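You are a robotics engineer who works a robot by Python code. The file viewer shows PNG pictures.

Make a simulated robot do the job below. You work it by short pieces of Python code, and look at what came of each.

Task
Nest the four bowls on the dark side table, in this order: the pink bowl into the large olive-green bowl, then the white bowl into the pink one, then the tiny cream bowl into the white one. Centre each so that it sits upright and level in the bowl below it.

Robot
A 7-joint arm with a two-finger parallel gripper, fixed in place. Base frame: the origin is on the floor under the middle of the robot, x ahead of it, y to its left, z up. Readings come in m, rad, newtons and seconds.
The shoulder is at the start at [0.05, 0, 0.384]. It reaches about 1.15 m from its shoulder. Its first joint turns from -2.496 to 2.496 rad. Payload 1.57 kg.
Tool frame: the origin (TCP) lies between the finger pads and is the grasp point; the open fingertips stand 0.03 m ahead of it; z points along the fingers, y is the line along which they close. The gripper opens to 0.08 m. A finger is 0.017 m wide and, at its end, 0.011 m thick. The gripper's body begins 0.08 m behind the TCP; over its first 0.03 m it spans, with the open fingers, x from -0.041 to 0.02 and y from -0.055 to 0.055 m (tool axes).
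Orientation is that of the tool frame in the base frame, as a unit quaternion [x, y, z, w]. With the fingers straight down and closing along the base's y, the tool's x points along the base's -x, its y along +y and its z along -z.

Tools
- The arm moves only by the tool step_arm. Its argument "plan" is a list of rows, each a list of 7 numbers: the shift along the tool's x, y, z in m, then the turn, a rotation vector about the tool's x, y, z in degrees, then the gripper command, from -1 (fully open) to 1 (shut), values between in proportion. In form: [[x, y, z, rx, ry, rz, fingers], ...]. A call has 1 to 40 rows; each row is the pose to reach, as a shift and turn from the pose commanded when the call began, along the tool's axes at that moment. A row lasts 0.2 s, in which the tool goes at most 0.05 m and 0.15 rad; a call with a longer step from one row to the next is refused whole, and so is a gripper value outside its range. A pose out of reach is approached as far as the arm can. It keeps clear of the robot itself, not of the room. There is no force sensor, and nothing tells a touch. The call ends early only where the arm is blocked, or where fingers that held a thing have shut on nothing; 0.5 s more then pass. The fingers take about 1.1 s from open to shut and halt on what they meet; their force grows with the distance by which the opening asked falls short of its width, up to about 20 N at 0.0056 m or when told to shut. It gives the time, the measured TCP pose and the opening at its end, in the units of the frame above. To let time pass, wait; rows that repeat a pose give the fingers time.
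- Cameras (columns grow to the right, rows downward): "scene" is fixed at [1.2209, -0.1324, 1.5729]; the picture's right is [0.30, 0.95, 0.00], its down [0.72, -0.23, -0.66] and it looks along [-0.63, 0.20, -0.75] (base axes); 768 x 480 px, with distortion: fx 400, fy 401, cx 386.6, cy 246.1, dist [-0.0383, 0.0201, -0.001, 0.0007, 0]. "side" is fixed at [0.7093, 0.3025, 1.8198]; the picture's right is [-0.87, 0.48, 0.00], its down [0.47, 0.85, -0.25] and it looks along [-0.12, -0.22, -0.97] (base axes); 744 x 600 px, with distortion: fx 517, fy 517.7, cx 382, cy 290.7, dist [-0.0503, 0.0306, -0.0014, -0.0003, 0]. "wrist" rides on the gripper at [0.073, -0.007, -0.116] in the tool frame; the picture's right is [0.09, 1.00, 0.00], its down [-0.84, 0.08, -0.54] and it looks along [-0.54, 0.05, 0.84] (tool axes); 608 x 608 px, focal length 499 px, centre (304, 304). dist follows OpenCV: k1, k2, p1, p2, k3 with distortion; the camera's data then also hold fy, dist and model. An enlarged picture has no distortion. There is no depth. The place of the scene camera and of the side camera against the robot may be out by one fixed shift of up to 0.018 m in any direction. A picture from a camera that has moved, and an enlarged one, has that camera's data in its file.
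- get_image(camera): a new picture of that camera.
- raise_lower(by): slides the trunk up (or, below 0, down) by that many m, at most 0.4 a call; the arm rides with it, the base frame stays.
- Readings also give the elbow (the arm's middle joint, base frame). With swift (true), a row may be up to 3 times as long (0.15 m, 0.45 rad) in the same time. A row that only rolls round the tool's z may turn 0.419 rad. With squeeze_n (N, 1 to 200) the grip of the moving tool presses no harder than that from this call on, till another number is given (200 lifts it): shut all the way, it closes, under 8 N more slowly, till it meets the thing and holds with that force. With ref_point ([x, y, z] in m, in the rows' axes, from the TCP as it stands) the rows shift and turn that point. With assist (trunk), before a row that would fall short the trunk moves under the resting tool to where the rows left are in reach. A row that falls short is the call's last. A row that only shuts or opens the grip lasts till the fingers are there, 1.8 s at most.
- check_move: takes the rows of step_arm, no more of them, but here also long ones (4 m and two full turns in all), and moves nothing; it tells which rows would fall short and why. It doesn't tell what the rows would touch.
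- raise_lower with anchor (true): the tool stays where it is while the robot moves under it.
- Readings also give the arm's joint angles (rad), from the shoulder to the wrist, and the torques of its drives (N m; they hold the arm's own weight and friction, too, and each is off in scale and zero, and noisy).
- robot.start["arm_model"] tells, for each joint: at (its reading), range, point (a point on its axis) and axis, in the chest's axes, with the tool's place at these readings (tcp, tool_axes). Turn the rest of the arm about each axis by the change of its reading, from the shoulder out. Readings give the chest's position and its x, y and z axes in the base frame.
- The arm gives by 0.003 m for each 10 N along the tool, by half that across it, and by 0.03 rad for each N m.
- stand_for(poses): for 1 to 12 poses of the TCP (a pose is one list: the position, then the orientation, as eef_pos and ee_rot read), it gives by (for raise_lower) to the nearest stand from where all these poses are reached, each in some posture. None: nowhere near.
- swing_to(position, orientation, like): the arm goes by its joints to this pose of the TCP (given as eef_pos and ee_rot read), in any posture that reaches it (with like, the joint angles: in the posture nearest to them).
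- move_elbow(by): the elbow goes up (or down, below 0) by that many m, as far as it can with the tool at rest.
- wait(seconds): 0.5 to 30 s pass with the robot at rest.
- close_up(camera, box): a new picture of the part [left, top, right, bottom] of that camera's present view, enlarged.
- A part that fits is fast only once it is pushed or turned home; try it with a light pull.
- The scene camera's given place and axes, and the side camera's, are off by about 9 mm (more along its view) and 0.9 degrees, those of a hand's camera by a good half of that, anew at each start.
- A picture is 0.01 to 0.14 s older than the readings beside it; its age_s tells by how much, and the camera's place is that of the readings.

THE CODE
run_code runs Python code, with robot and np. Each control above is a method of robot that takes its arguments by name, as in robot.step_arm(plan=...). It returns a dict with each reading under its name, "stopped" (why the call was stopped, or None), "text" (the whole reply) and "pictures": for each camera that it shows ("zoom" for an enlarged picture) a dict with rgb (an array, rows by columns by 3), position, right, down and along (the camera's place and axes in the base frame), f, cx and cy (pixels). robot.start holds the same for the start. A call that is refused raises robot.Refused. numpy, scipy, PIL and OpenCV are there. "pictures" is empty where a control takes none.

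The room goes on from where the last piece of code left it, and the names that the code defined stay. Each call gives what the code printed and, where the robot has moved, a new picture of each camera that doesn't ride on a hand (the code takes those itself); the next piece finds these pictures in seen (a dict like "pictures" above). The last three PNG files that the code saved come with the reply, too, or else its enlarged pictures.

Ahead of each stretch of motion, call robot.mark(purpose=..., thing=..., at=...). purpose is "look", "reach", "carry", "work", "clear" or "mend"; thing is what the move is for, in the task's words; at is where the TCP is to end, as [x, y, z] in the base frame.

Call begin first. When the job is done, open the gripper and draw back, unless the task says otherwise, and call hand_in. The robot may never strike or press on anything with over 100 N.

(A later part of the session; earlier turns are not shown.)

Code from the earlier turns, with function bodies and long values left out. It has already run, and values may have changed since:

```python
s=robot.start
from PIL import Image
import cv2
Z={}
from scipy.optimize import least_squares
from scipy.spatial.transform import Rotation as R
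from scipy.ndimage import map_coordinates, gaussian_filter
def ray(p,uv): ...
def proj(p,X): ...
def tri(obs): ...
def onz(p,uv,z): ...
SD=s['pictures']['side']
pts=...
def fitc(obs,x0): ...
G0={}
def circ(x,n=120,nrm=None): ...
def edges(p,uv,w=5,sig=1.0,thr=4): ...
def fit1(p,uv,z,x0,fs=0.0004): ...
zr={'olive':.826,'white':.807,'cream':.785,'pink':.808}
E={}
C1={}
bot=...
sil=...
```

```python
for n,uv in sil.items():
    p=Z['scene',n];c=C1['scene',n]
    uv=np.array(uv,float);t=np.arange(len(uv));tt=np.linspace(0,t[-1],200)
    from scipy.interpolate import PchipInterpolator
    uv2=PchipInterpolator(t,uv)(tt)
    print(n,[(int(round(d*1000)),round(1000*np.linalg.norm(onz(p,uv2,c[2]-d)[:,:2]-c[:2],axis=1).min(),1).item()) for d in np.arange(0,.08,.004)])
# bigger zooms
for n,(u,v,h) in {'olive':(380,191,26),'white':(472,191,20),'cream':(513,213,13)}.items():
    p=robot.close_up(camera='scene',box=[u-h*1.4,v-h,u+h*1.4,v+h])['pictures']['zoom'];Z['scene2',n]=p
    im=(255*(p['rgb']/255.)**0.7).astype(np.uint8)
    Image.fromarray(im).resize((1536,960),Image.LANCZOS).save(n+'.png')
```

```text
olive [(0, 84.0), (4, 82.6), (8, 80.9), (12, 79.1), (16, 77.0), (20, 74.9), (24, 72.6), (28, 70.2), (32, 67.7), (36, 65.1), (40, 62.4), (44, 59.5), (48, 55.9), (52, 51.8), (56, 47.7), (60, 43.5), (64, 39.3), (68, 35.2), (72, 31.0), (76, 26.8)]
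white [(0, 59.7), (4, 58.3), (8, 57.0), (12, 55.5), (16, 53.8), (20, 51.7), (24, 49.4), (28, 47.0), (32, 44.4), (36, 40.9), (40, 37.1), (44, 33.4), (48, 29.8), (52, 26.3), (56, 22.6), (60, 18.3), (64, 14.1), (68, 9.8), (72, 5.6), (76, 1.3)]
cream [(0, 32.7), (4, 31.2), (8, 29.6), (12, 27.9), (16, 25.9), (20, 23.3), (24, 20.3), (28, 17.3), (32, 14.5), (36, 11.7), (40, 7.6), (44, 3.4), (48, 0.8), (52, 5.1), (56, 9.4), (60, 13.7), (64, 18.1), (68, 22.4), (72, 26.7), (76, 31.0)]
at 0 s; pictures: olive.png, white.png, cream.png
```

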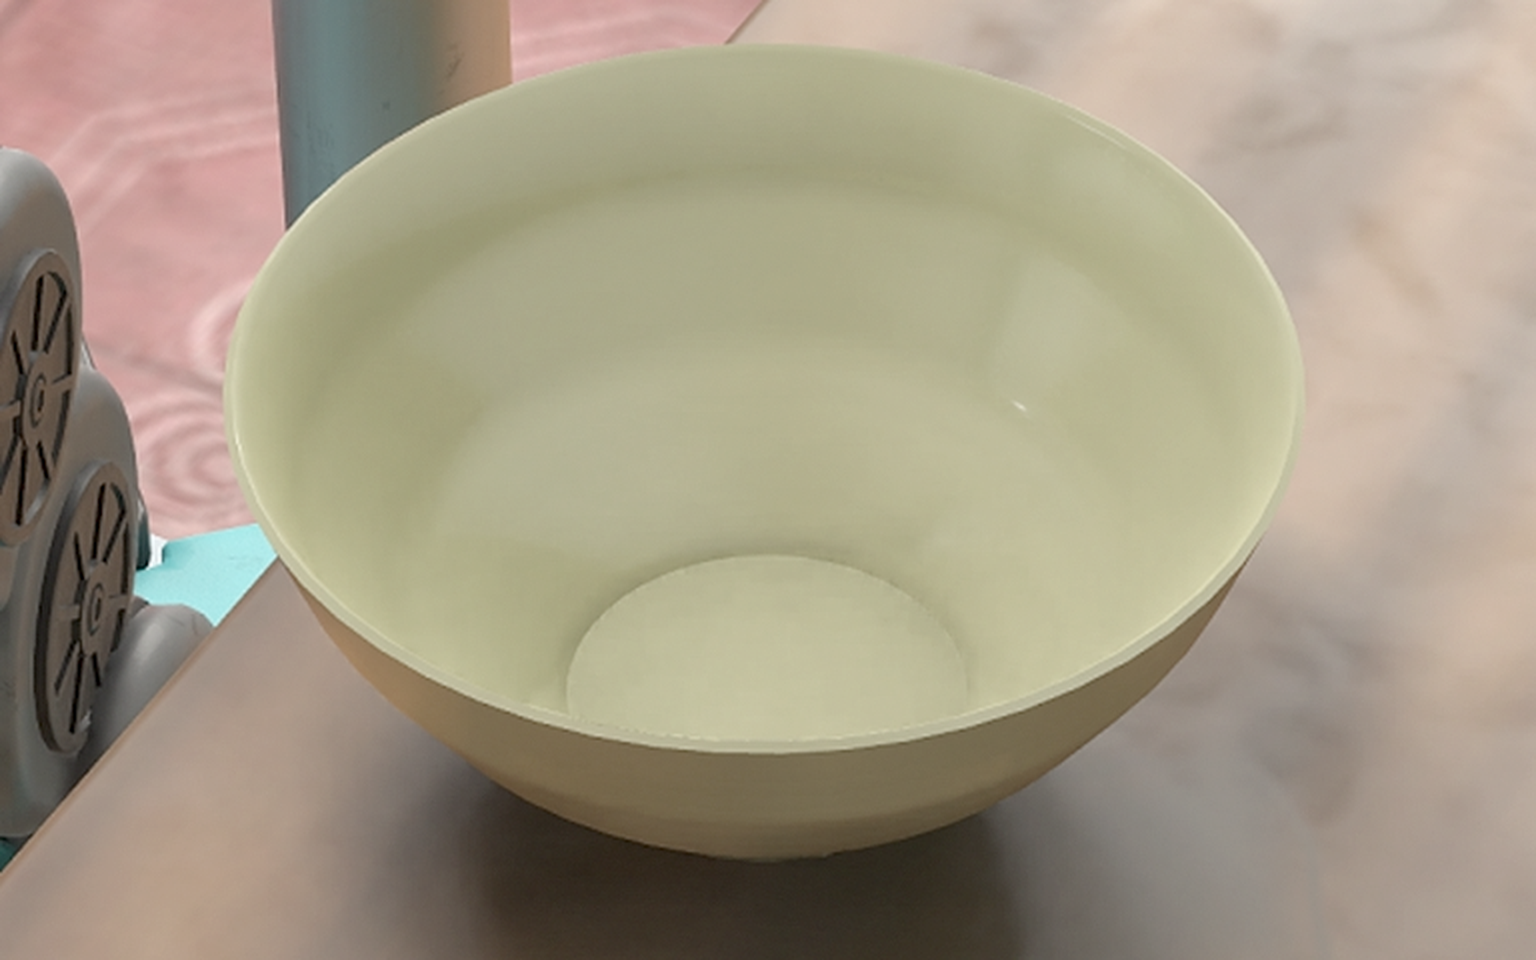

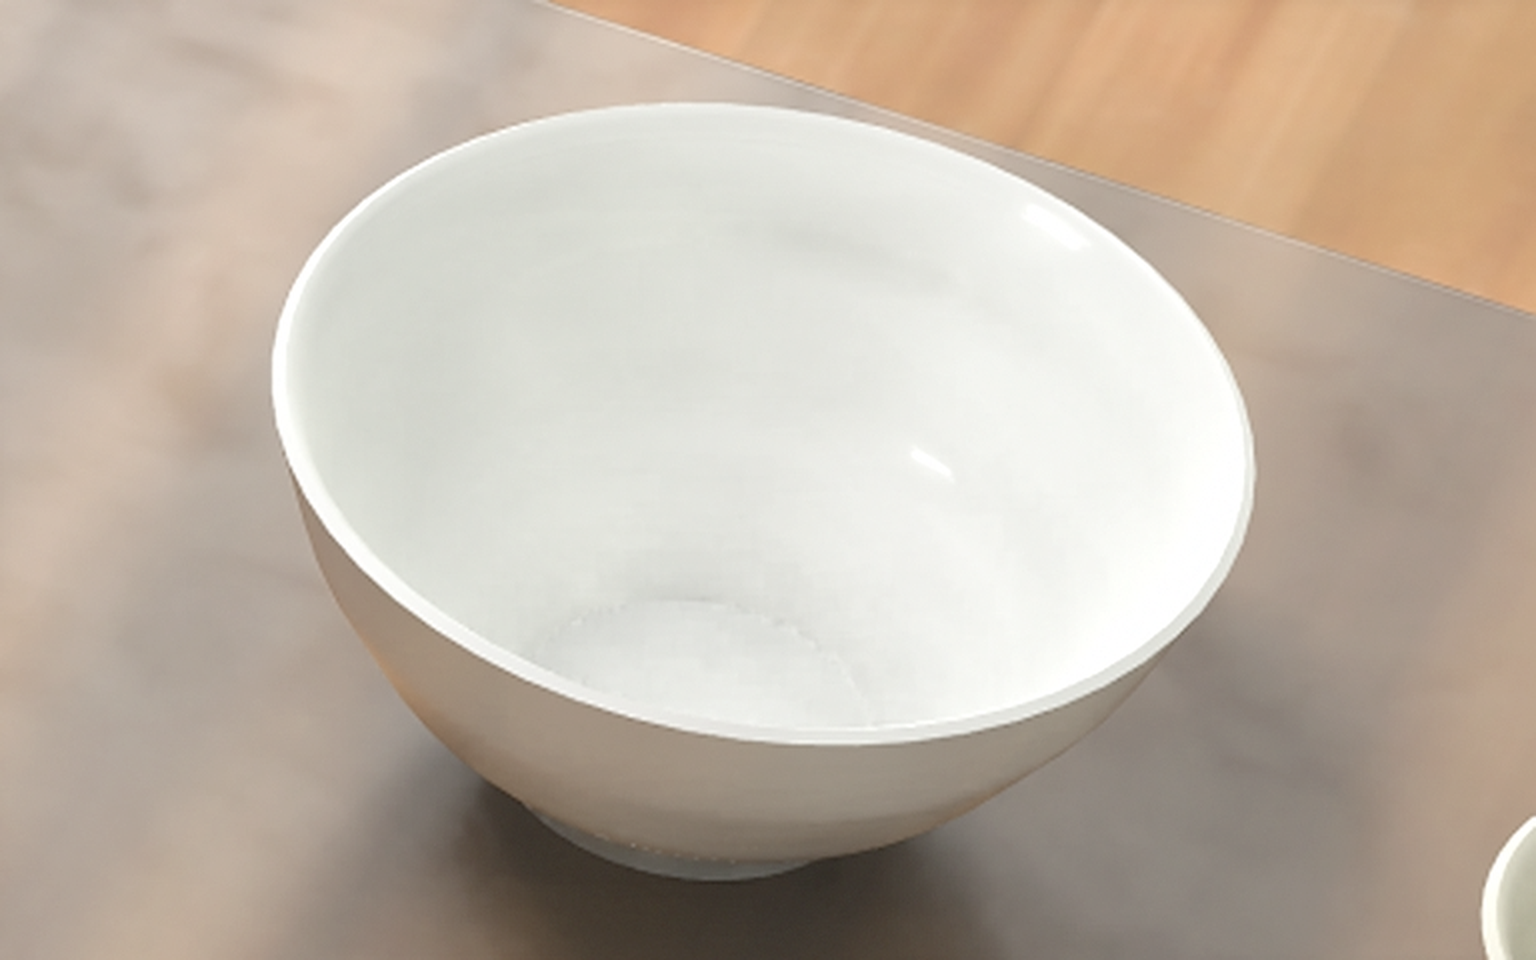

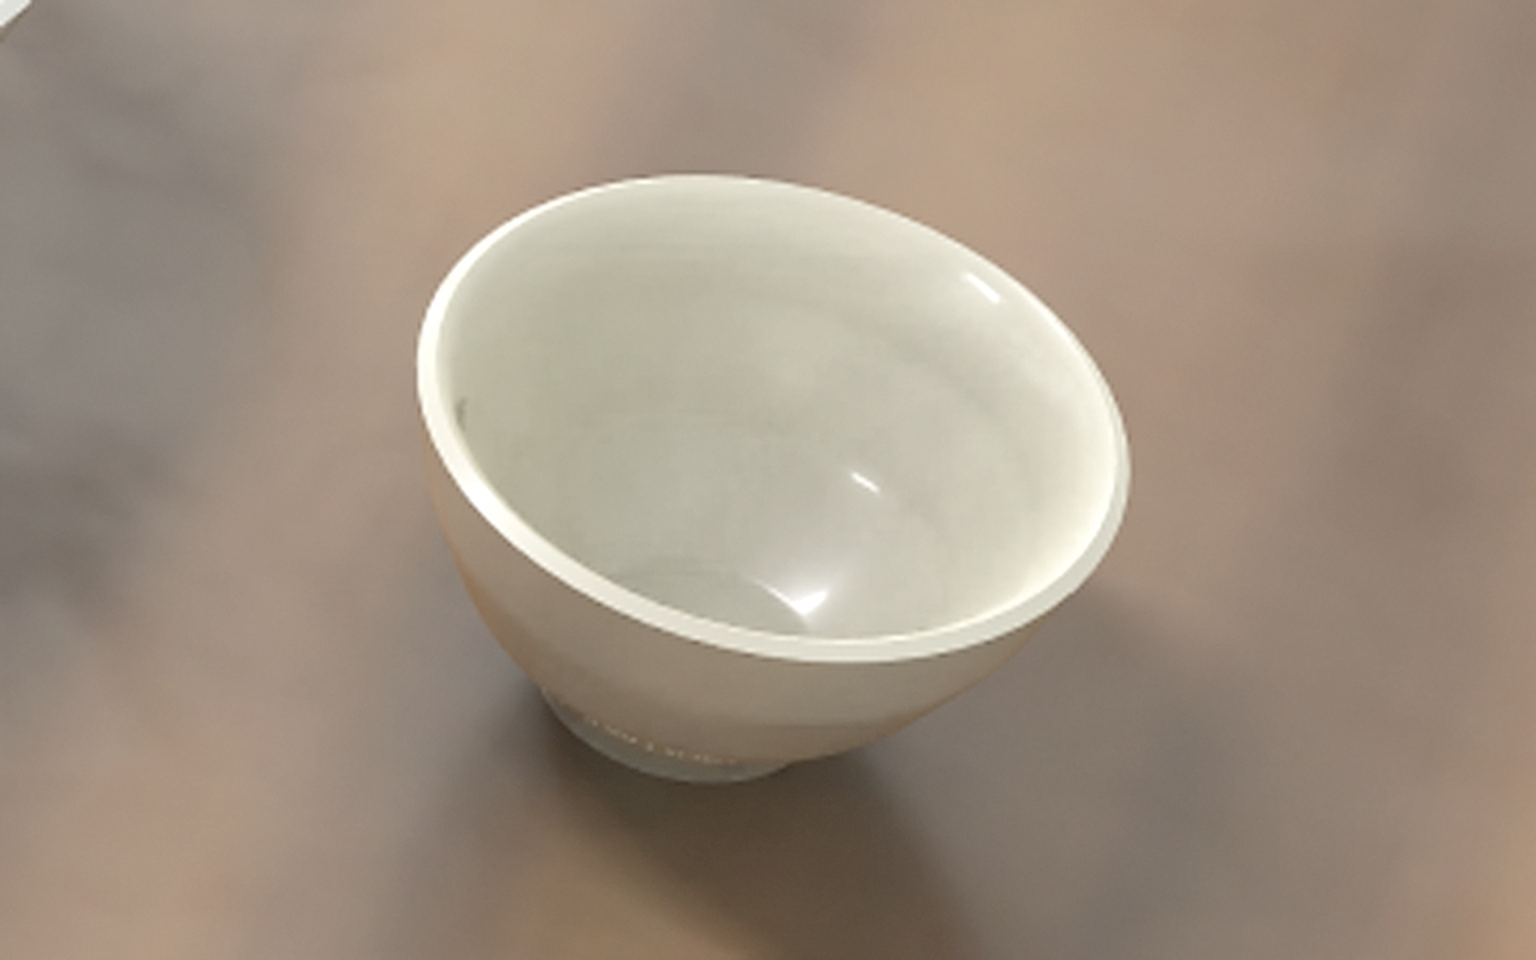

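```python
AM=s['arm_model'];LO=np.array(AM['range'])[:,0];HI=np.array(AM['range'])[:,1]
def rot(ax,a):
    c,sn=np.cos(a),np.sin(a)
    return {0:np.array([[1,0,0],[0,c,-sn],[0,sn,c]]),1:np.array([[c,0,sn],[0,1,0],[-sn,0,c]]),2:np.array([[c,-sn,0],[sn,c,0],[0,0,1]])}[ax]
def fk(q,tr=0):
    P=np.array([.05,0,.384+tr]);M=rot(2,-q[0]);pts=[P]
    seq=[(.085,1,q[1]),(.072,1,q[1]),(.072,1,q[1]),(.072,0,q[2]),(.072,0,q[2])]+[(.072,1,q[3])]*4+[(.072,2,q[4]),(.063,1,q[5]),(.072,1,q[5]),(.072,1,q[5]),(.06,2,q[6]),(.155,2,0)]
    for L,ax,a in seq:
        P=P+M[:,2]*L;M=M@rot(ax,a);pts.append(P)
    return P,M,np.array(pts)
P,M,pp=fk(AM['at']);print(P,M.round(3),pp[9])
def ik(P,M,q0,tr=0,w=0.02):
    def f(q):
        p,m,_=fk(q,tr);return np.r_[(p-P)*10,R.from_matrix(M.T@m).as_rotvec()*2,w*(q-q0)]
    r=least_squares(f,np.clip(q0,LO+1e-3,HI-1e-3),bounds=(LO,HI));return r.x,np.linalg.norm(r.fun[:6])
def gripR(al,th,sg):
    al,th=np.radians([al,th]);e=np.array([np.cos(al),np.sin(al),0]);zz=np.array([0,0,1.])
    z=-(np.sin(th)*e+np.cos(th)*zz);y=sg*(np.cos(th)*e-np.sin(th)*zz)
    return np.stack([np.cross(y,z),y,z],1),e
def gripP(c,r,al,th,sg,d=.012):
    M,e=gripR(al,th,sg);return np.array(c[:3])+r*e+M[:,2]*(d-.03),M
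rng=np.random.default_rng(0)
def best(P,M,tr):
    out=[]
    az=-np.arctan2(P[1],P[0]-.05)
    for q5 in (0,-1,1):
      for q7 in (-1.5,1.5):
        q,e=ik(P,M,np.array([az,.1,0,.2,q5,.4,q7]),tr,w=.005)
        out.append((round(e,2),-min(np.minimum(q-LO,HI-q)),q))
    out.sort(key=lambda a:a[:2]);return out[0]
import time;t=time.time()
for tr in (0,.1):
  for n,c,r,th,als in [('pink',(.975,-.01,.808),.073,45,(120,150,180,210,240)),('olive',(.367,.116,.84),.073,45,range(0,360,30))]:
    for al in als:
        P,M=gripP(c,r,al,th,1);e,m,q=best(P,M,tr);print(tr,n,al,e,q.round(2))
print(time.time()-t)
```

```text
[ 0.42940394 -0.30104444  0.73689992] [[-1.    -0.     0.003]
 [-0.     1.     0.002]
 [-0.003  0.002 -1.   ]] [ 0.2382809  -0.16041396  0.96762938]
0 pink 120 1.13 [-0.26  0.38 -0.04 -0.06 -0.77  0.5  -0.6 ]
0 pink 150 0.52 [-0.16  0.36 -0.03 -0.07 -0.47  0.5  -1.05]
0 pink 180 0.29 [ 0.01  0.35  0.   -0.08  0.01  0.5  -1.58]
0 pink 210 0.54 [ 0.19  0.36  0.03 -0.07  0.48  0.5  -2.11]
0 pink 240 1.16 [ 0.29  0.38  0.04 -0.06  0.78  0.5  -2.55]
0 olive 0 1.67 [-0.35  0.05  0.15  0.24  0.09  0.68  2.07]
0 olive 30 1.74 [-0.35  0.05 -0.08  0.24 -0.05  0.68  1.32]
0 olive 60 1.42 [-0.35  0.04 -0.26  0.24 -0.13  0.68  0.68]
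0 olive 90 0.87 [-0.3  -0.01 -0.38  0.24 -0.03  0.68  0.18]
0 olive 120 0.22 [ 0.37 -0.2  -0.49  0.21  0.66  0.68 -0.61]
0 olive 150 0.0 [-0.36 -0.15 -0.4   0.33  0.21  0.58 -0.75]
0 olive 180 0.0 [-0.8  -0.2  -0.18  0.43 -0.18  0.47 -0.92]
0 olive 210 0.0 [ 0.01 -0.23  0.09  0.45  0.19  0.45 -2.02]
0 olive 240 0.0 [-0.33 -0.19  0.38  0.37 -0.27  0.53 -2.19]
0 olive 270 0.01 [-0.92 -0.17  0.47  0.22 -0.55  0.68 -2.47]
0 olive 300 0.64 [-1.31 -0.24  0.52  0.19 -0.82  0.68 -2.67]
0 olive 330 1.25 [-0.36  0.02  0.31  0.24  0.11  0.68  2.64]
0.1 pink 120 0.84 [-0.26  0.42 -0.04 -0.07 -0.77  0.51 -0.54]
0.1 pink 150 0.19 [-0.17  0.4  -0.03 -0.07 -0.48  0.51 -1.01]
0.1 pink 180 0.0 [ 0.02  0.32 -0.    0.03  0.02  0.43 -1.58]
0.1 pink 210 0.21 [ 0.2   0.4   0.03 -0.07 -2.65 -0.51  0.99]
0.1 pink 240 0.87 [ 0.29  0.42  0.04 -0.07  0.77  0.51 -2.62]
0.1 olive 0 1.18 [-0.29  0.08  0.1   0.28  0.08  0.68  1.94]
0.1 olive 30 1.24 [-0.38  0.09 -0.05  0.27 -0.04  0.68  1.39]
0.1 olive 60 0.97 [-0.47  0.08 -0.19  0.28 -0.13  0.68  0.88]
0.1 olive 90 0.47 [-0.54  0.05 -0.3   0.29 -0.13  0.68  0.45]
0.1 olive 120 0.0 [-0.65 -0.01 -0.36  0.33 -0.07  0.64  0.05]
0.1 olive 150 0.0 [-0.9  -0.12 -0.38  0.45 -0.02  0.5  -0.36]
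0.1 olive 180 0.0 [-0.84 -0.25 -0.43  0.54  0.33  0.38 -1.16]
0.1 olive 210 0.0 [-0.27 -0.29  0.41  0.56 -0.72  0.38 -1.32]
0.1 olive 240 0.0 [ 0.26 -0.16  0.39  0.49 -0.01  0.45 -2.61]
0.1 olive 270 0.0 [-0.35 -0.12  0.56  0.34 -0.4   0.6  -2.73]
0.1 olive 300 0.27 [-0.15  0.04  0.33  0.29  0.11  0.68  2.84]
0.1 olive 330 0.82 [-0.2   0.07  0.23  0.28  0.14  0.68  2.42]
13.002528190612793
at 0 s; pictures: none, as the robot has not moved
```

```python
A0={}
P,M,pp=fk(AM['at'])
for c,b in {'scene':[180,100,400,260],'side':[330,10,610,260]}.items():
    p=robot.close_up(camera=c,box=b)['pictures']['zoom'];A0[c]=p
    im=cv2.resize(p['rgb'],None,fx=2,fy=2,interpolation=cv2.INTER_CUBIC)
    ax=np.array([.5,.866,0])
    for i,X in enumerate(pp):
        uv=proj(p,[X,X+.05*ax,X-.05*ax])*2
        cv2.line(im,tuple(uv[1].astype(int).tolist()),tuple(uv[2].astype(int).tolist()),(255,255,0),1)
        cv2.circle(im,tuple(uv[0].astype(int).tolist()),3,(255,0,0),-1)
        cv2.putText(im,str(i),tuple(uv[1].astype(int).tolist()),0,.6,(255,255,255),1)
    Image.fromarray(im).save(c+'_g.png');print(p['f'],((pp-p['position'])@p['along']).round(2))
```

```text
1188.9 [1.66 1.59 1.53 1.47 1.4  1.34 1.27 1.2  1.13 1.07 1.   0.95 0.92 0.93
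 0.98 1.09]
1227.5 [1.54 1.45 1.39 1.32 1.25 1.19 1.13 1.07 1.02 0.98 0.96 0.93 0.95 1.01
 1.07 1.21]
at 0 s; pictures: scene_g.png, side_g.png
```

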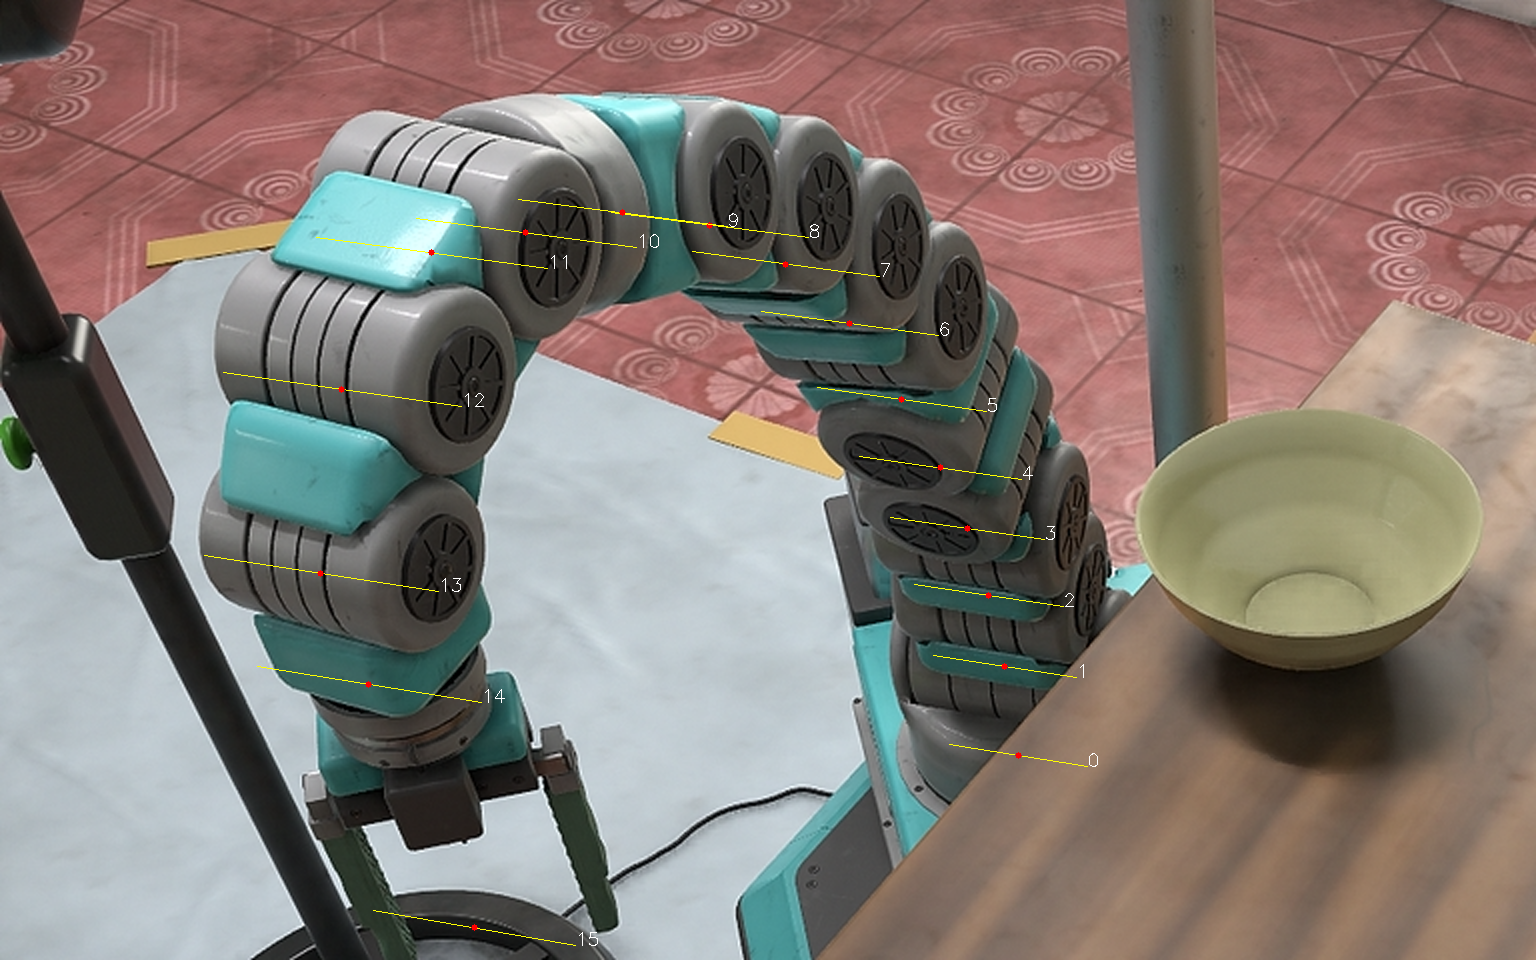

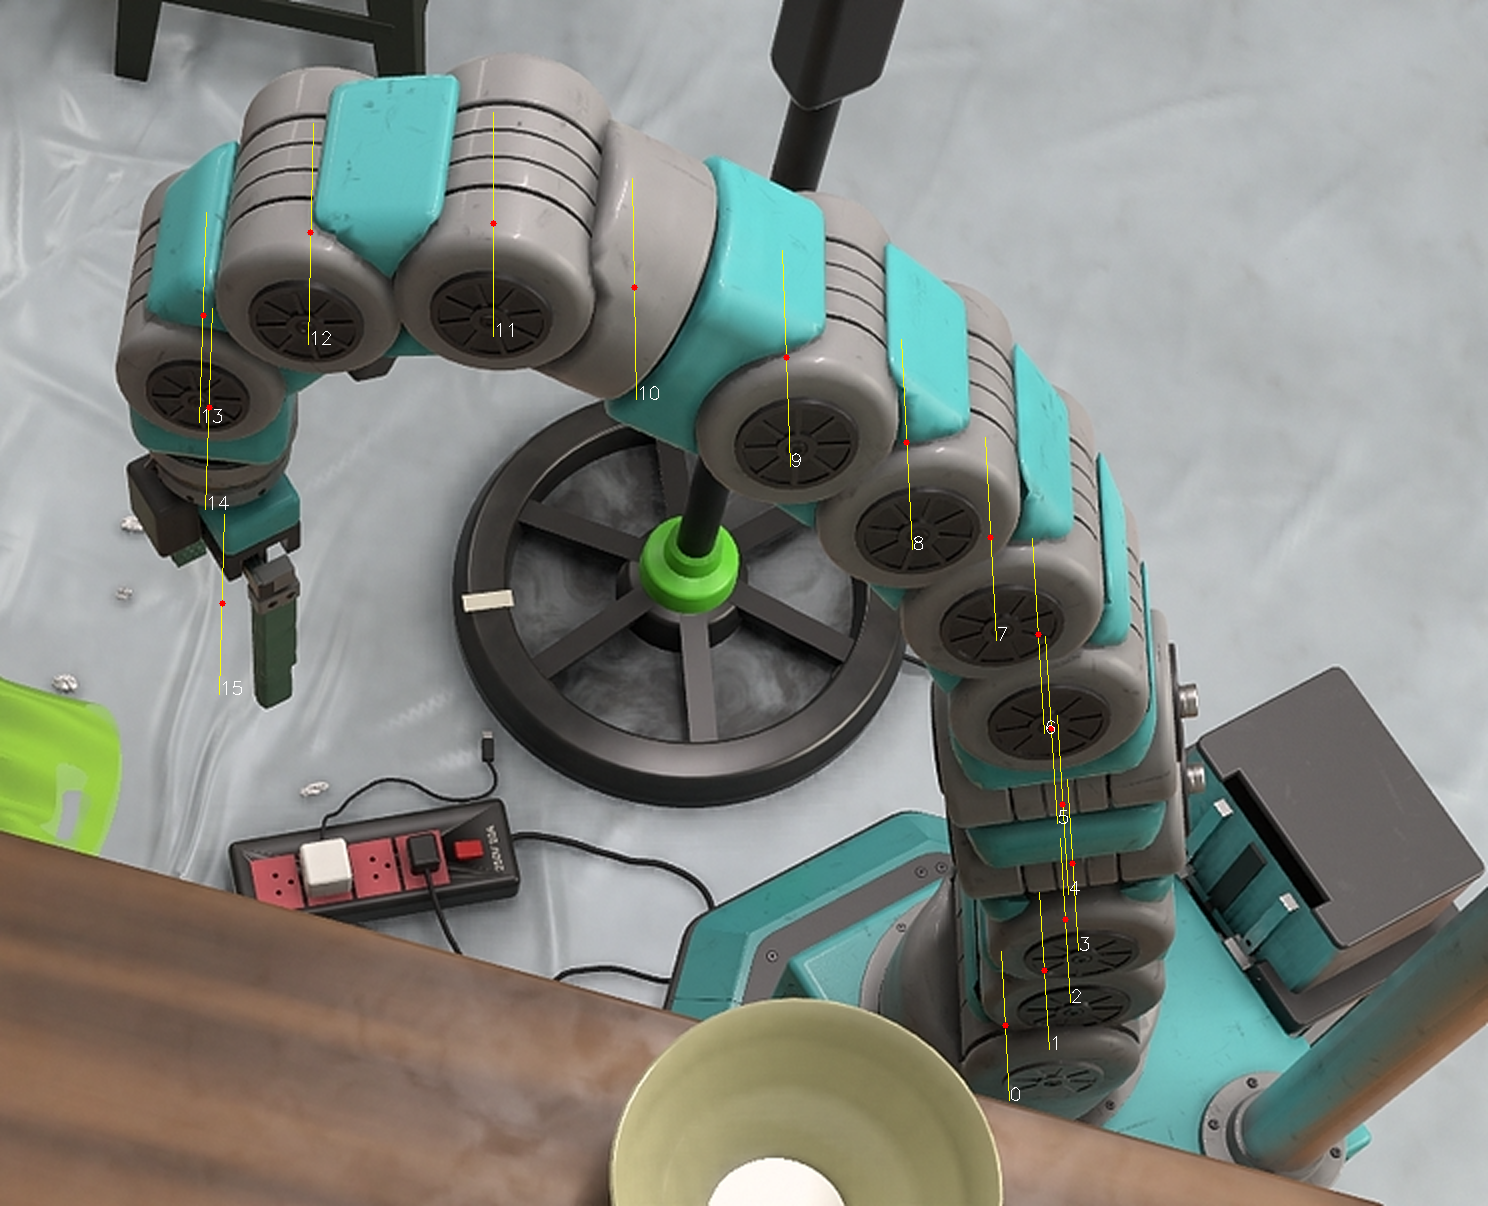

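```python
def fkf(q,tr=0):
    P=np.array([.05,0,.384+tr]);M=rot(2,-q[0]);fr=[]
    seq=[(.085,1,q[1]),(.072,1,q[1]),(.072,1,q[1]),(.072,0,q[2]),(.072,0,q[2])]+[(.072,1,q[3])]*4+[(.072,2,q[4]),(.063,1,q[5]),(.072,1,q[5]),(.072,1,q[5]),(.06,2,q[6]),(.155,2,0)]
    for L,ax,a in seq:
        P2=P+M[:,2]*L;fr.append((P,M,L,ax));P=P2;M=M@rot(ax,a)
    return fr
OL=np.array([.367,.116,.826,.084])
edge=np.linspace([.114,.232,.755],[1.077,-.722,.755],200)
def clear(q,tr,X):
    d=9
    for i,(P,M,L,ax) in enumerate(fkf(q,tr)[:14]):
        h=np.array([.06,.06,L/2]) if i in(3,4,5) else np.array([.046,.058,L/2])
        v=abs((X-P-M[:,2]*L/2)@M)-h
        d=min(d,(np.linalg.norm(np.maximum(v,0),axis=1)+np.minimum(v.max(1),0)).min())
    return d
def ikq1(P,M,q1,q0,tr):
    def f(x):
        p,m,_=fk(np.r_[q1,x],tr);return np.r_[(p-P)*10,R.from_matrix(M.T@m).as_rotvec()*2]
    r=least_squares(f,np.clip(q0[1:],LO[1:]+1e-3,HI[1:]-1e-3),bounds=(LO[1:],HI[1:]));return np.r_[q1,r.x],np.linalg.norm(r.fun)
tr=.106
for th in (35,40,45,50,55,60):
  for al in (180,195):
    P,M=gripP((.975,-.01,.808),.073,al,th,1);q=np.array([0,.25,0,.1,0,.4,-1.57])
    for q1 in (0,.3,.6,.9):
        q,e=ikq1(P,M,q1,q,tr);print(th,al,round(e,3),q.round(2),'olive',round(clear(q,tr,circ(OL)),3),'table',round(clear(q,tr,edge),3))
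for th in (35,40,45,50):
    P,M=gripP((.975,-.01,.808),.073,180,th,1)
    print(th,robot.stand_for(poses=[list(P)+list(R.from_matrix(M).as_quat())])['text'])
```

```text
35 180 0.214 [ 0.    0.39  0.01 -0.08  0.    0.54 -1.59] olive -0.022 table -0.022
35 180 0.26 [ 0.3   0.38 -0.16 -0.08  0.11  0.53 -1.49] olive 0.014 table -0.011
35 180 0.4 [ 0.6   0.36 -0.32 -0.07  0.23  0.49 -1.4 ] olive 0.045 table 0.009
35 180 0.611 [ 0.9   0.32 -0.47 -0.06  0.39  0.43 -1.35] olive 0.064 table 0.036
35 195 0.279 [ 0.    0.39  0.07 -0.08  0.17  0.54 -1.89] olive -0.005 table -0.018
35 195 0.298 [ 0.3   0.39 -0.1  -0.08  0.28  0.53 -1.79] olive 0.033 table -0.008
35 195 0.416 [ 0.6   0.37 -0.27 -0.07  0.39  0.49 -1.71] olive 0.066 table 0.013
35 195 0.614 [ 0.9   0.34 -0.43 -0.06  0.53  0.43 -1.67] olive 0.086 table 0.04
40 180 0.066 [ 0.    0.39  0.01 -0.08  0.01  0.53 -1.59] olive -0.021 table -0.022
40 180 0.113 [ 0.3   0.38 -0.16 -0.08  0.1   0.52 -1.48] olive 0.014 table -0.011
40 180 0.256 [ 0.6   0.36 -0.33 -0.07  0.21  0.48 -1.4 ] olive 0.044 table 0.007
40 180 0.47 [ 0.9   0.33 -0.47 -0.06  0.37  0.42 -1.34] olive 0.062 table 0.033
40 195 0.14 [ 0.    0.39  0.07 -0.08  0.21  0.53 -1.9 ] olive -0.003 table -0.018
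40 195 0.156 [ 0.3   0.39 -0.1  -0.08  0.3   0.52 -1.81] olive 0.035 table -0.008
40 195 0.273 [ 0.6   0.37 -0.27 -0.07  0.4   0.48 -1.72] olive 0.067 table 0.012
40 195 0.473 [ 0.9   0.34 -0.43 -0.06  0.54  0.42 -1.67] olive 0.086 table 0.038
45 180 0.0 [ 0.    0.32  0.01  0.04  0.    0.41 -1.59] olive -0.019 table -0.001
45 180 0.0 [ 0.3   0.34 -0.16 -0.    0.14  0.44 -1.5 ] olive 0.012 table 0.008
45 180 0.112 [ 0.6   0.37 -0.33 -0.07  0.2   0.46 -1.39] olive 0.042 table 0.006
45 180 0.331 [ 0.9   0.33 -0.48 -0.06  0.35  0.4  -1.33] olive 0.059 table 0.03
45 195 0.003 [ 0.    0.39  0.08 -0.08  0.24  0.52 -1.92] olive -0.0 table -0.019
45 195 0.015 [ 0.3   0.39 -0.09 -0.08  0.33  0.5  -1.82] olive 0.037 table -0.008
45 195 0.132 [ 0.6   0.38 -0.27 -0.07  0.42  0.46 -1.73] olive 0.068 table 0.011
45 195 0.334 [ 0.9   0.35 -0.43 -0.06  0.54  0.4  -1.68] olive 0.087 table 0.035
50 180 0.0 [ 0.    0.27  0.01  0.12  0.    0.32 -1.59] olive 0.001 table 0.023
50 180 0.0 [ 0.3   0.28 -0.17  0.1   0.21  0.33 -1.54] olive 0.012 table 0.036
50 180 0.0 [ 0.6   0.32 -0.33  0.    0.28  0.39 -1.42] olive 0.038 table 0.033
50 180 0.193 [ 0.9   0.33 -0.49 -0.06  0.32  0.39 -1.31] olive 0.057 table 0.027
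50 195 0.0 [ 0.    0.3   0.09  0.08  0.26  0.37 -2.03] olive 0.002 table 0.011
50 195 0.0 [ 0.3   0.31 -0.09  0.07  0.44  0.37 -1.97] olive 0.036 table 0.031
50 195 0.0 [ 0.6   0.36 -0.26 -0.03  0.48  0.42 -1.79] olive 0.068 table 0.025
50 195 0.197 [ 0.9   0.35 -0.43 -0.06  0.55  0.39 -1.69] olive 0.088 table 0.032
55 180 0.0 [ 0.    0.25  0.01  0.18  0.    0.24 -1.6 ] olive 0.011 table 0.037
55 180 0.0 [ 0.3   0.25 -0.18  0.16  0.28  0.25 -1.6 ] olive 0.022 table 0.052
55 180 0.0 [ 0.6   0.26 -0.34  0.1   0.44  0.28 -1.51] olive 0.032 table 0.063
55 180 0.059 [ 0.9   0.33 -0.49 -0.06  0.28  0.37 -1.3 ] olive 0.054 table 0.023
55 195 0.0 [ 0.    0.27  0.1   0.14  0.32  0.3  -2.12] olive 0.014 table 0.029
55 195 0.0 [ 0.3   0.27 -0.09  0.14  0.56  0.29 -2.1 ] olive 0.038 table 0.049
55 195 0.0 [ 0.6   0.28 -0.27  0.09  0.71  0.31 -1.99] olive 0.062 table 0.066
55 195 0.061 [ 0.9   0.36 -0.43 -0.05  0.56  0.37 -1.71] olive 0.089 table 0.029
60 180 0.0 [ 0.    0.23  0.01  0.23  0.01  0.17 -1.6 ] olive 0.024 table 0.047
60 180 0.0 [ 0.3   0.23 -0.19  0.21  0.38  0.18 -1.67] olive 0.031 table 0.061
60 180 0.0 [ 0.6   0.22 -0.36  0.16  0.6   0.21 -1.62] olive 0.028 table 0.071
60 180 0.0 [ 0.9   0.25 -0.5   0.05  0.55  0.26 -1.41] olive 0.041 table 0.057
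60 195 0.0 [ 0.    0.25  0.11  0.19  0.42  0.23 -2.25] olive 0.022 table 0.04
60 195 0.0 [ 0.3   0.25 -0.09  0.19  0.73  0.23 -2.28] olive 0.044 table 0.06
60 195 0.0 [ 0.6   0.25 -0.28  0.15  0.93  0.25 -2.2 ] olive 0.059 table 0.075
60 195 0.0 [ 0.9   0.28 -0.43  0.05  0.88  0.28 -1.94] olive 0.076 table 0.063
35 by: None
40 by: None
45 by: 0.1
50 by: 0.1
at 0 s; pictures: scene, side
```

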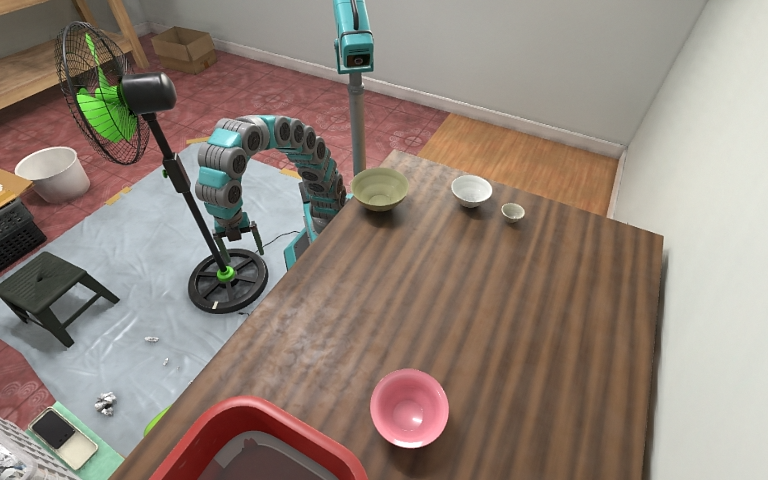

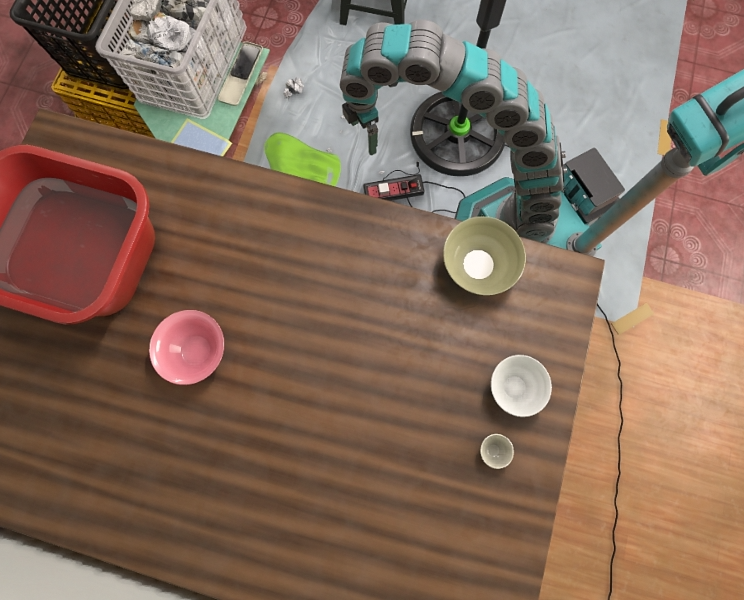

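```python
for c,(u,v,h) in {'scene':(410,408,41),'side':(187,347,39)}.items():
    acc=[]
    for i in range(3):
        p=robot.close_up(camera=c,box=[u-h,v-h,u+h,v+h])['pictures']['zoom'];acc.append(p['rgb'].astype(float))
    Z[c+'2','pink']=p;im=np.mean(acc,0)
    # rectify to the rim plane, 6 px per mm
    cc=C1[c,'pink'];g=(np.arange(960)-480)/6000
    d=p['position'][:2]-cc[:2];print(c,np.degrees(np.arctan2(np.linalg.norm(d),p['position'][2]-cc[2])),d);d/=np.linalg.norm(d)
    U,V=np.meshgrid(g,g);X=cc[:3]+U.reshape(-1,1)*[d[0],d[1],0]+V.reshape(-1,1)*[d[1],-d[0],0]
    uv=(proj(p,X)-.5).reshape(960,960,2).astype(np.float32)
    o=cv2.remap(im.astype(np.float32),uv[...,0],uv[...,1],cv2.INTER_CUBIC)
    gg=np.clip((o[...,1]-85)*3,0,255)
    Image.fromarray(np.hstack([o.clip(0,255),np.dstack([gg]*3)]).astype(np.uint8)).save(c+'_p.png')
```

```text
scene 19.658995073903203 [ 0.24389246 -0.1232296 ]
side 22.259139132308857 [-0.26630229  0.31714986]
at 0 s; pictures: scene_p.png, side_p.png
```

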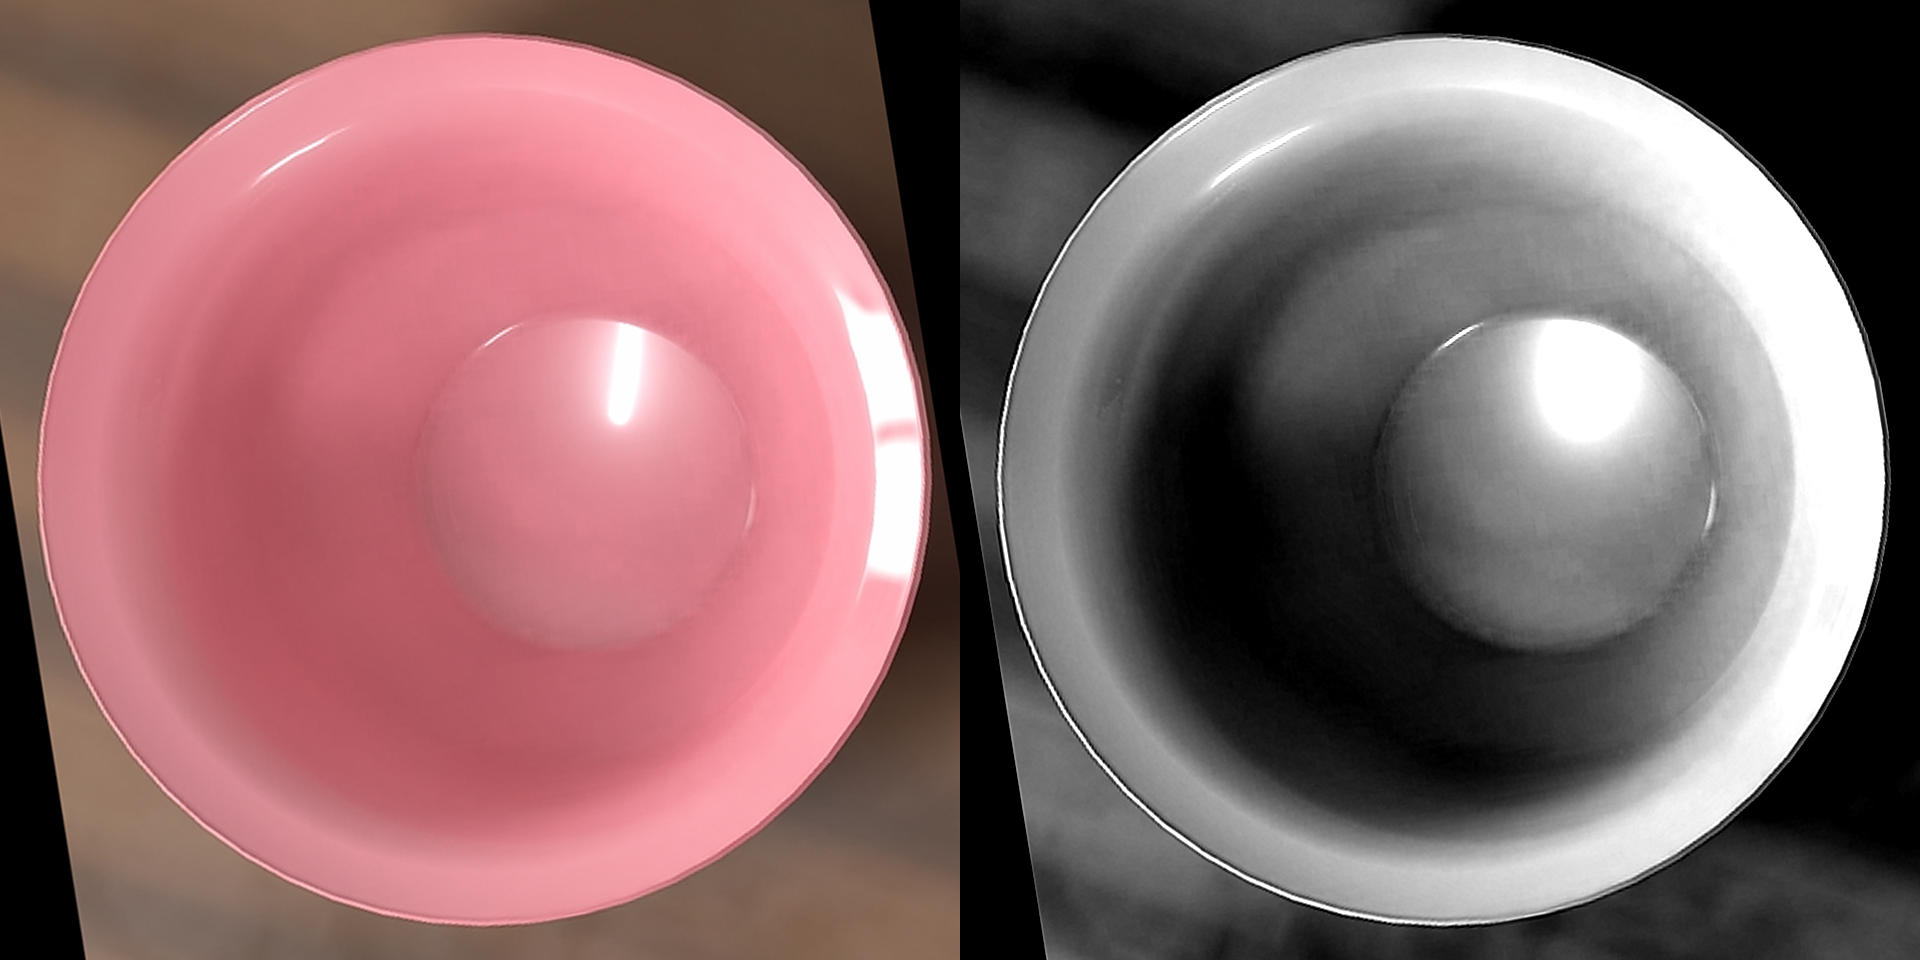

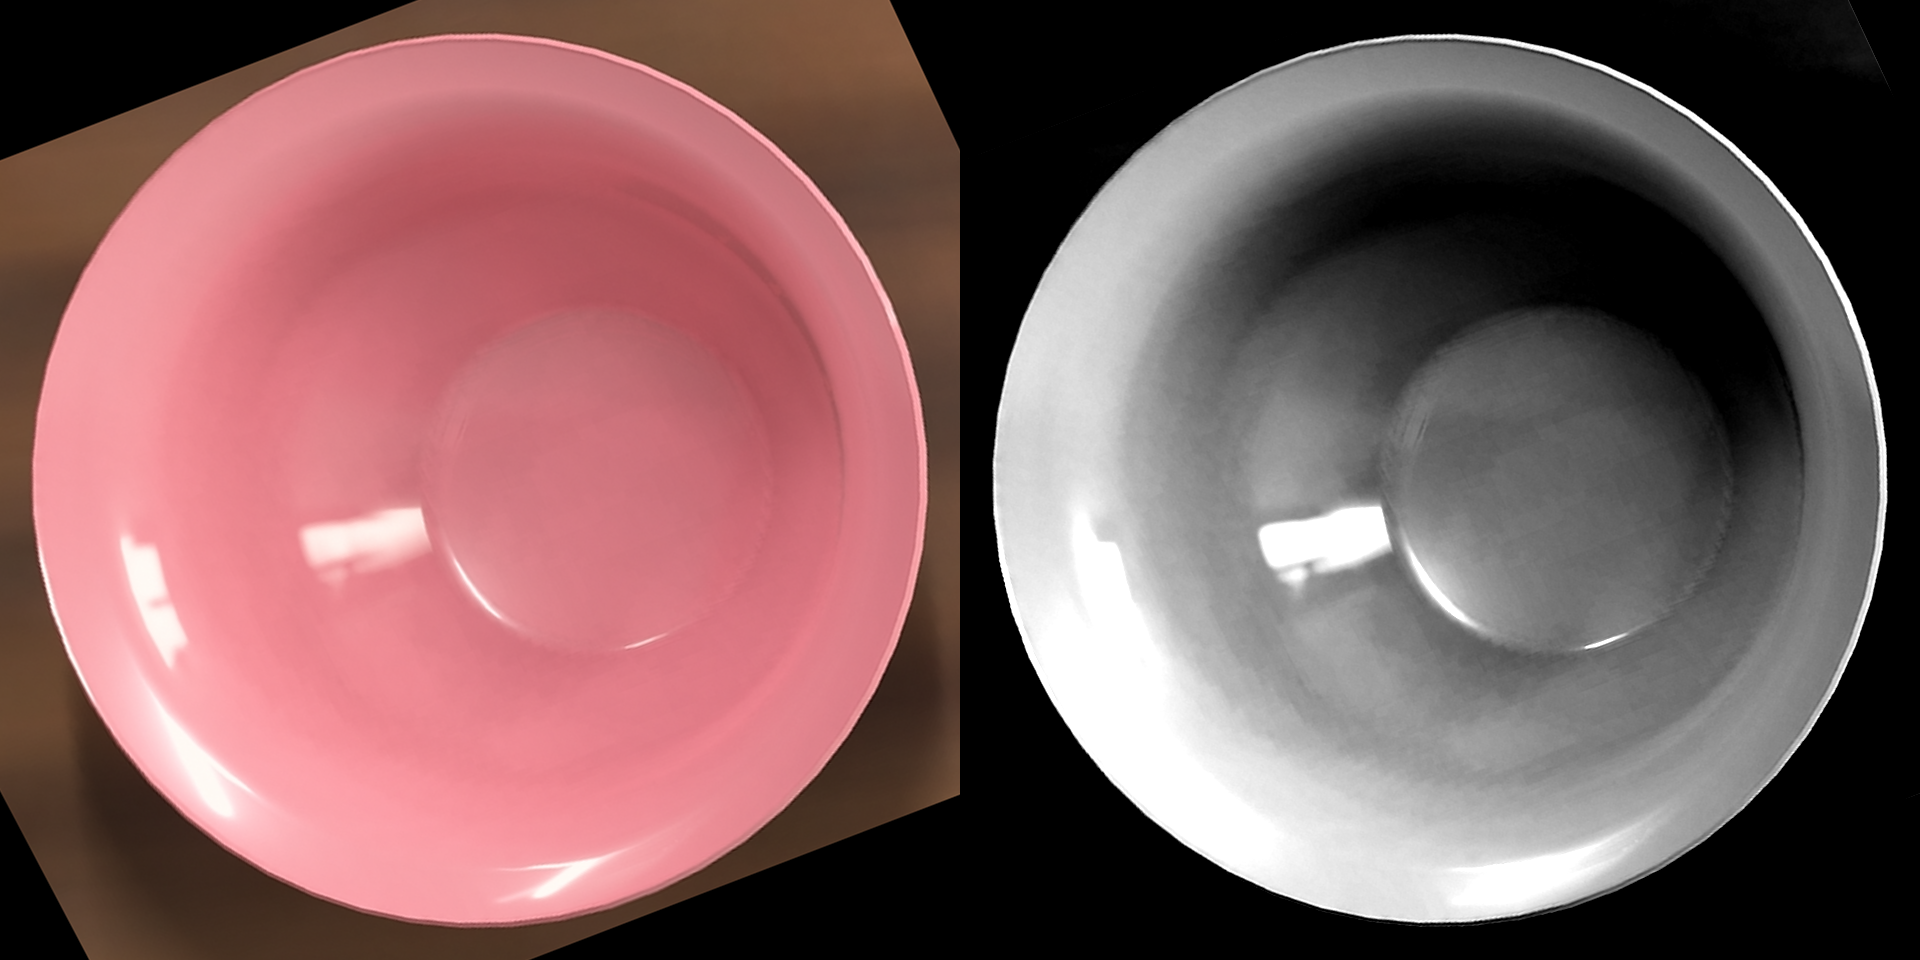

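```python
def pose(r): return np.array(r['eef_pos']),R.from_quat(r['ee_rot']).as_matrix()
def fingerlines(w):
    L=[]
    for sg in (1,-1):
        c=[(x,sg*(w/2+t)) for x,t in [(-.0085,0),(.0085,0),(.0085,.011),(-.0085,.011)]]
        for i in range(4):
            L.append([(*c[i],.03),(*c[(i+1)%4],.03)]);L.append([(*c[i],.03),(*c[i],-.06)])
    return np.array(L)
def overlay(p,r,k=2,circs=(),fing=True):
    im=cv2.resize(p['rgb'],None,fx=k,fy=k,interpolation=cv2.INTER_CUBIC);T,M=pose(r)
    if fing:
      for l in fingerlines(r['width']):
        uv=(proj(p,T+l@M.T)*k-.5).round().astype(int).tolist();cv2.line(im,tuple(uv[0]),tuple(uv[1]),(255,255,0),1)
    for c in circs:
        for q in proj(p,c)*k: cv2.circle(im,(int(q[0]),int(q[1])),1,(0,0,255),-1)
    return im
r=robot.close_up(camera='wrist',box=[60,200,220,360]);W0a=r['pictures']['zoom']
r=robot.close_up(camera='wrist',box=[400,220,560,380]);W0b=r['pictures']['zoom']
W0=robot.get_image(camera='wrist')['pictures']['wrist']
print(r.keys(),W0a['position'],W0['position'])
Image.fromarray(np.hstack([overlay(W0a,s,1),overlay(W0b,s,1)])).save('wf.png')
Image.fromarray(overlay(W0,s,2)).save('w.png')
tr=.106
Pg,Mg=gripP((.975,-.01,.808),.073,195,55,-1);Pp=Pg-Mg[:,2]*.07
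qp,e=ikq1(Pp,Mg,.55,np.array([.5,.25,-.2,.15,.7,.3,1.1]),tr);print(Pp,qp,e)
q0=np.array(AM['at'])
for t in np.linspace(0,1,11):
    q=q0+(qp-q0)*t;p,m,_=fk(q,tr);print(p.round(3),round((p+fingerlines(.08).reshape(-1,3)@m.T)[:,2].min(),3),round(clear(q,tr,circ(OL)),3),round(clear(q,tr,edge),3))
```

```text
dict_keys(['stopped', 'text', '3.80 times; it has an f, cx and cy of its own', 'pictures']) [ 0.3584 -0.304   0.8527] [ 0.3584 -0.304   0.8527]
[ 0.83485828 -0.04755086  0.85847473] [ 0.55        0.20331303 -0.21360222  0.18004305  0.85799741  0.30667159
  0.95091457] 6.55505834784693e-10
[ 0.429 -0.301  0.843] 0.813 0.137 0.125
[ 0.48  -0.287  0.843] 0.811 0.133 0.124
[ 0.53  -0.269  0.843] 0.811 0.129 0.123
[ 0.579 -0.247  0.844] 0.809 0.125 0.122
[ 0.625 -0.223  0.845] 0.806 0.119 0.121
[ 0.668 -0.195  0.847] 0.803 0.113 0.119
[ 0.708 -0.166  0.849] 0.801 0.106 0.117
[ 0.745 -0.136  0.852] 0.799 0.099 0.114
[ 0.778 -0.106  0.854] 0.798 0.092 0.109
[ 0.808 -0.076  0.857] 0.798 0.085 0.104
[ 0.835 -0.048  0.858] 0.799 0.075 0.097
at 0 s; pictures: wf.png, w.png
```

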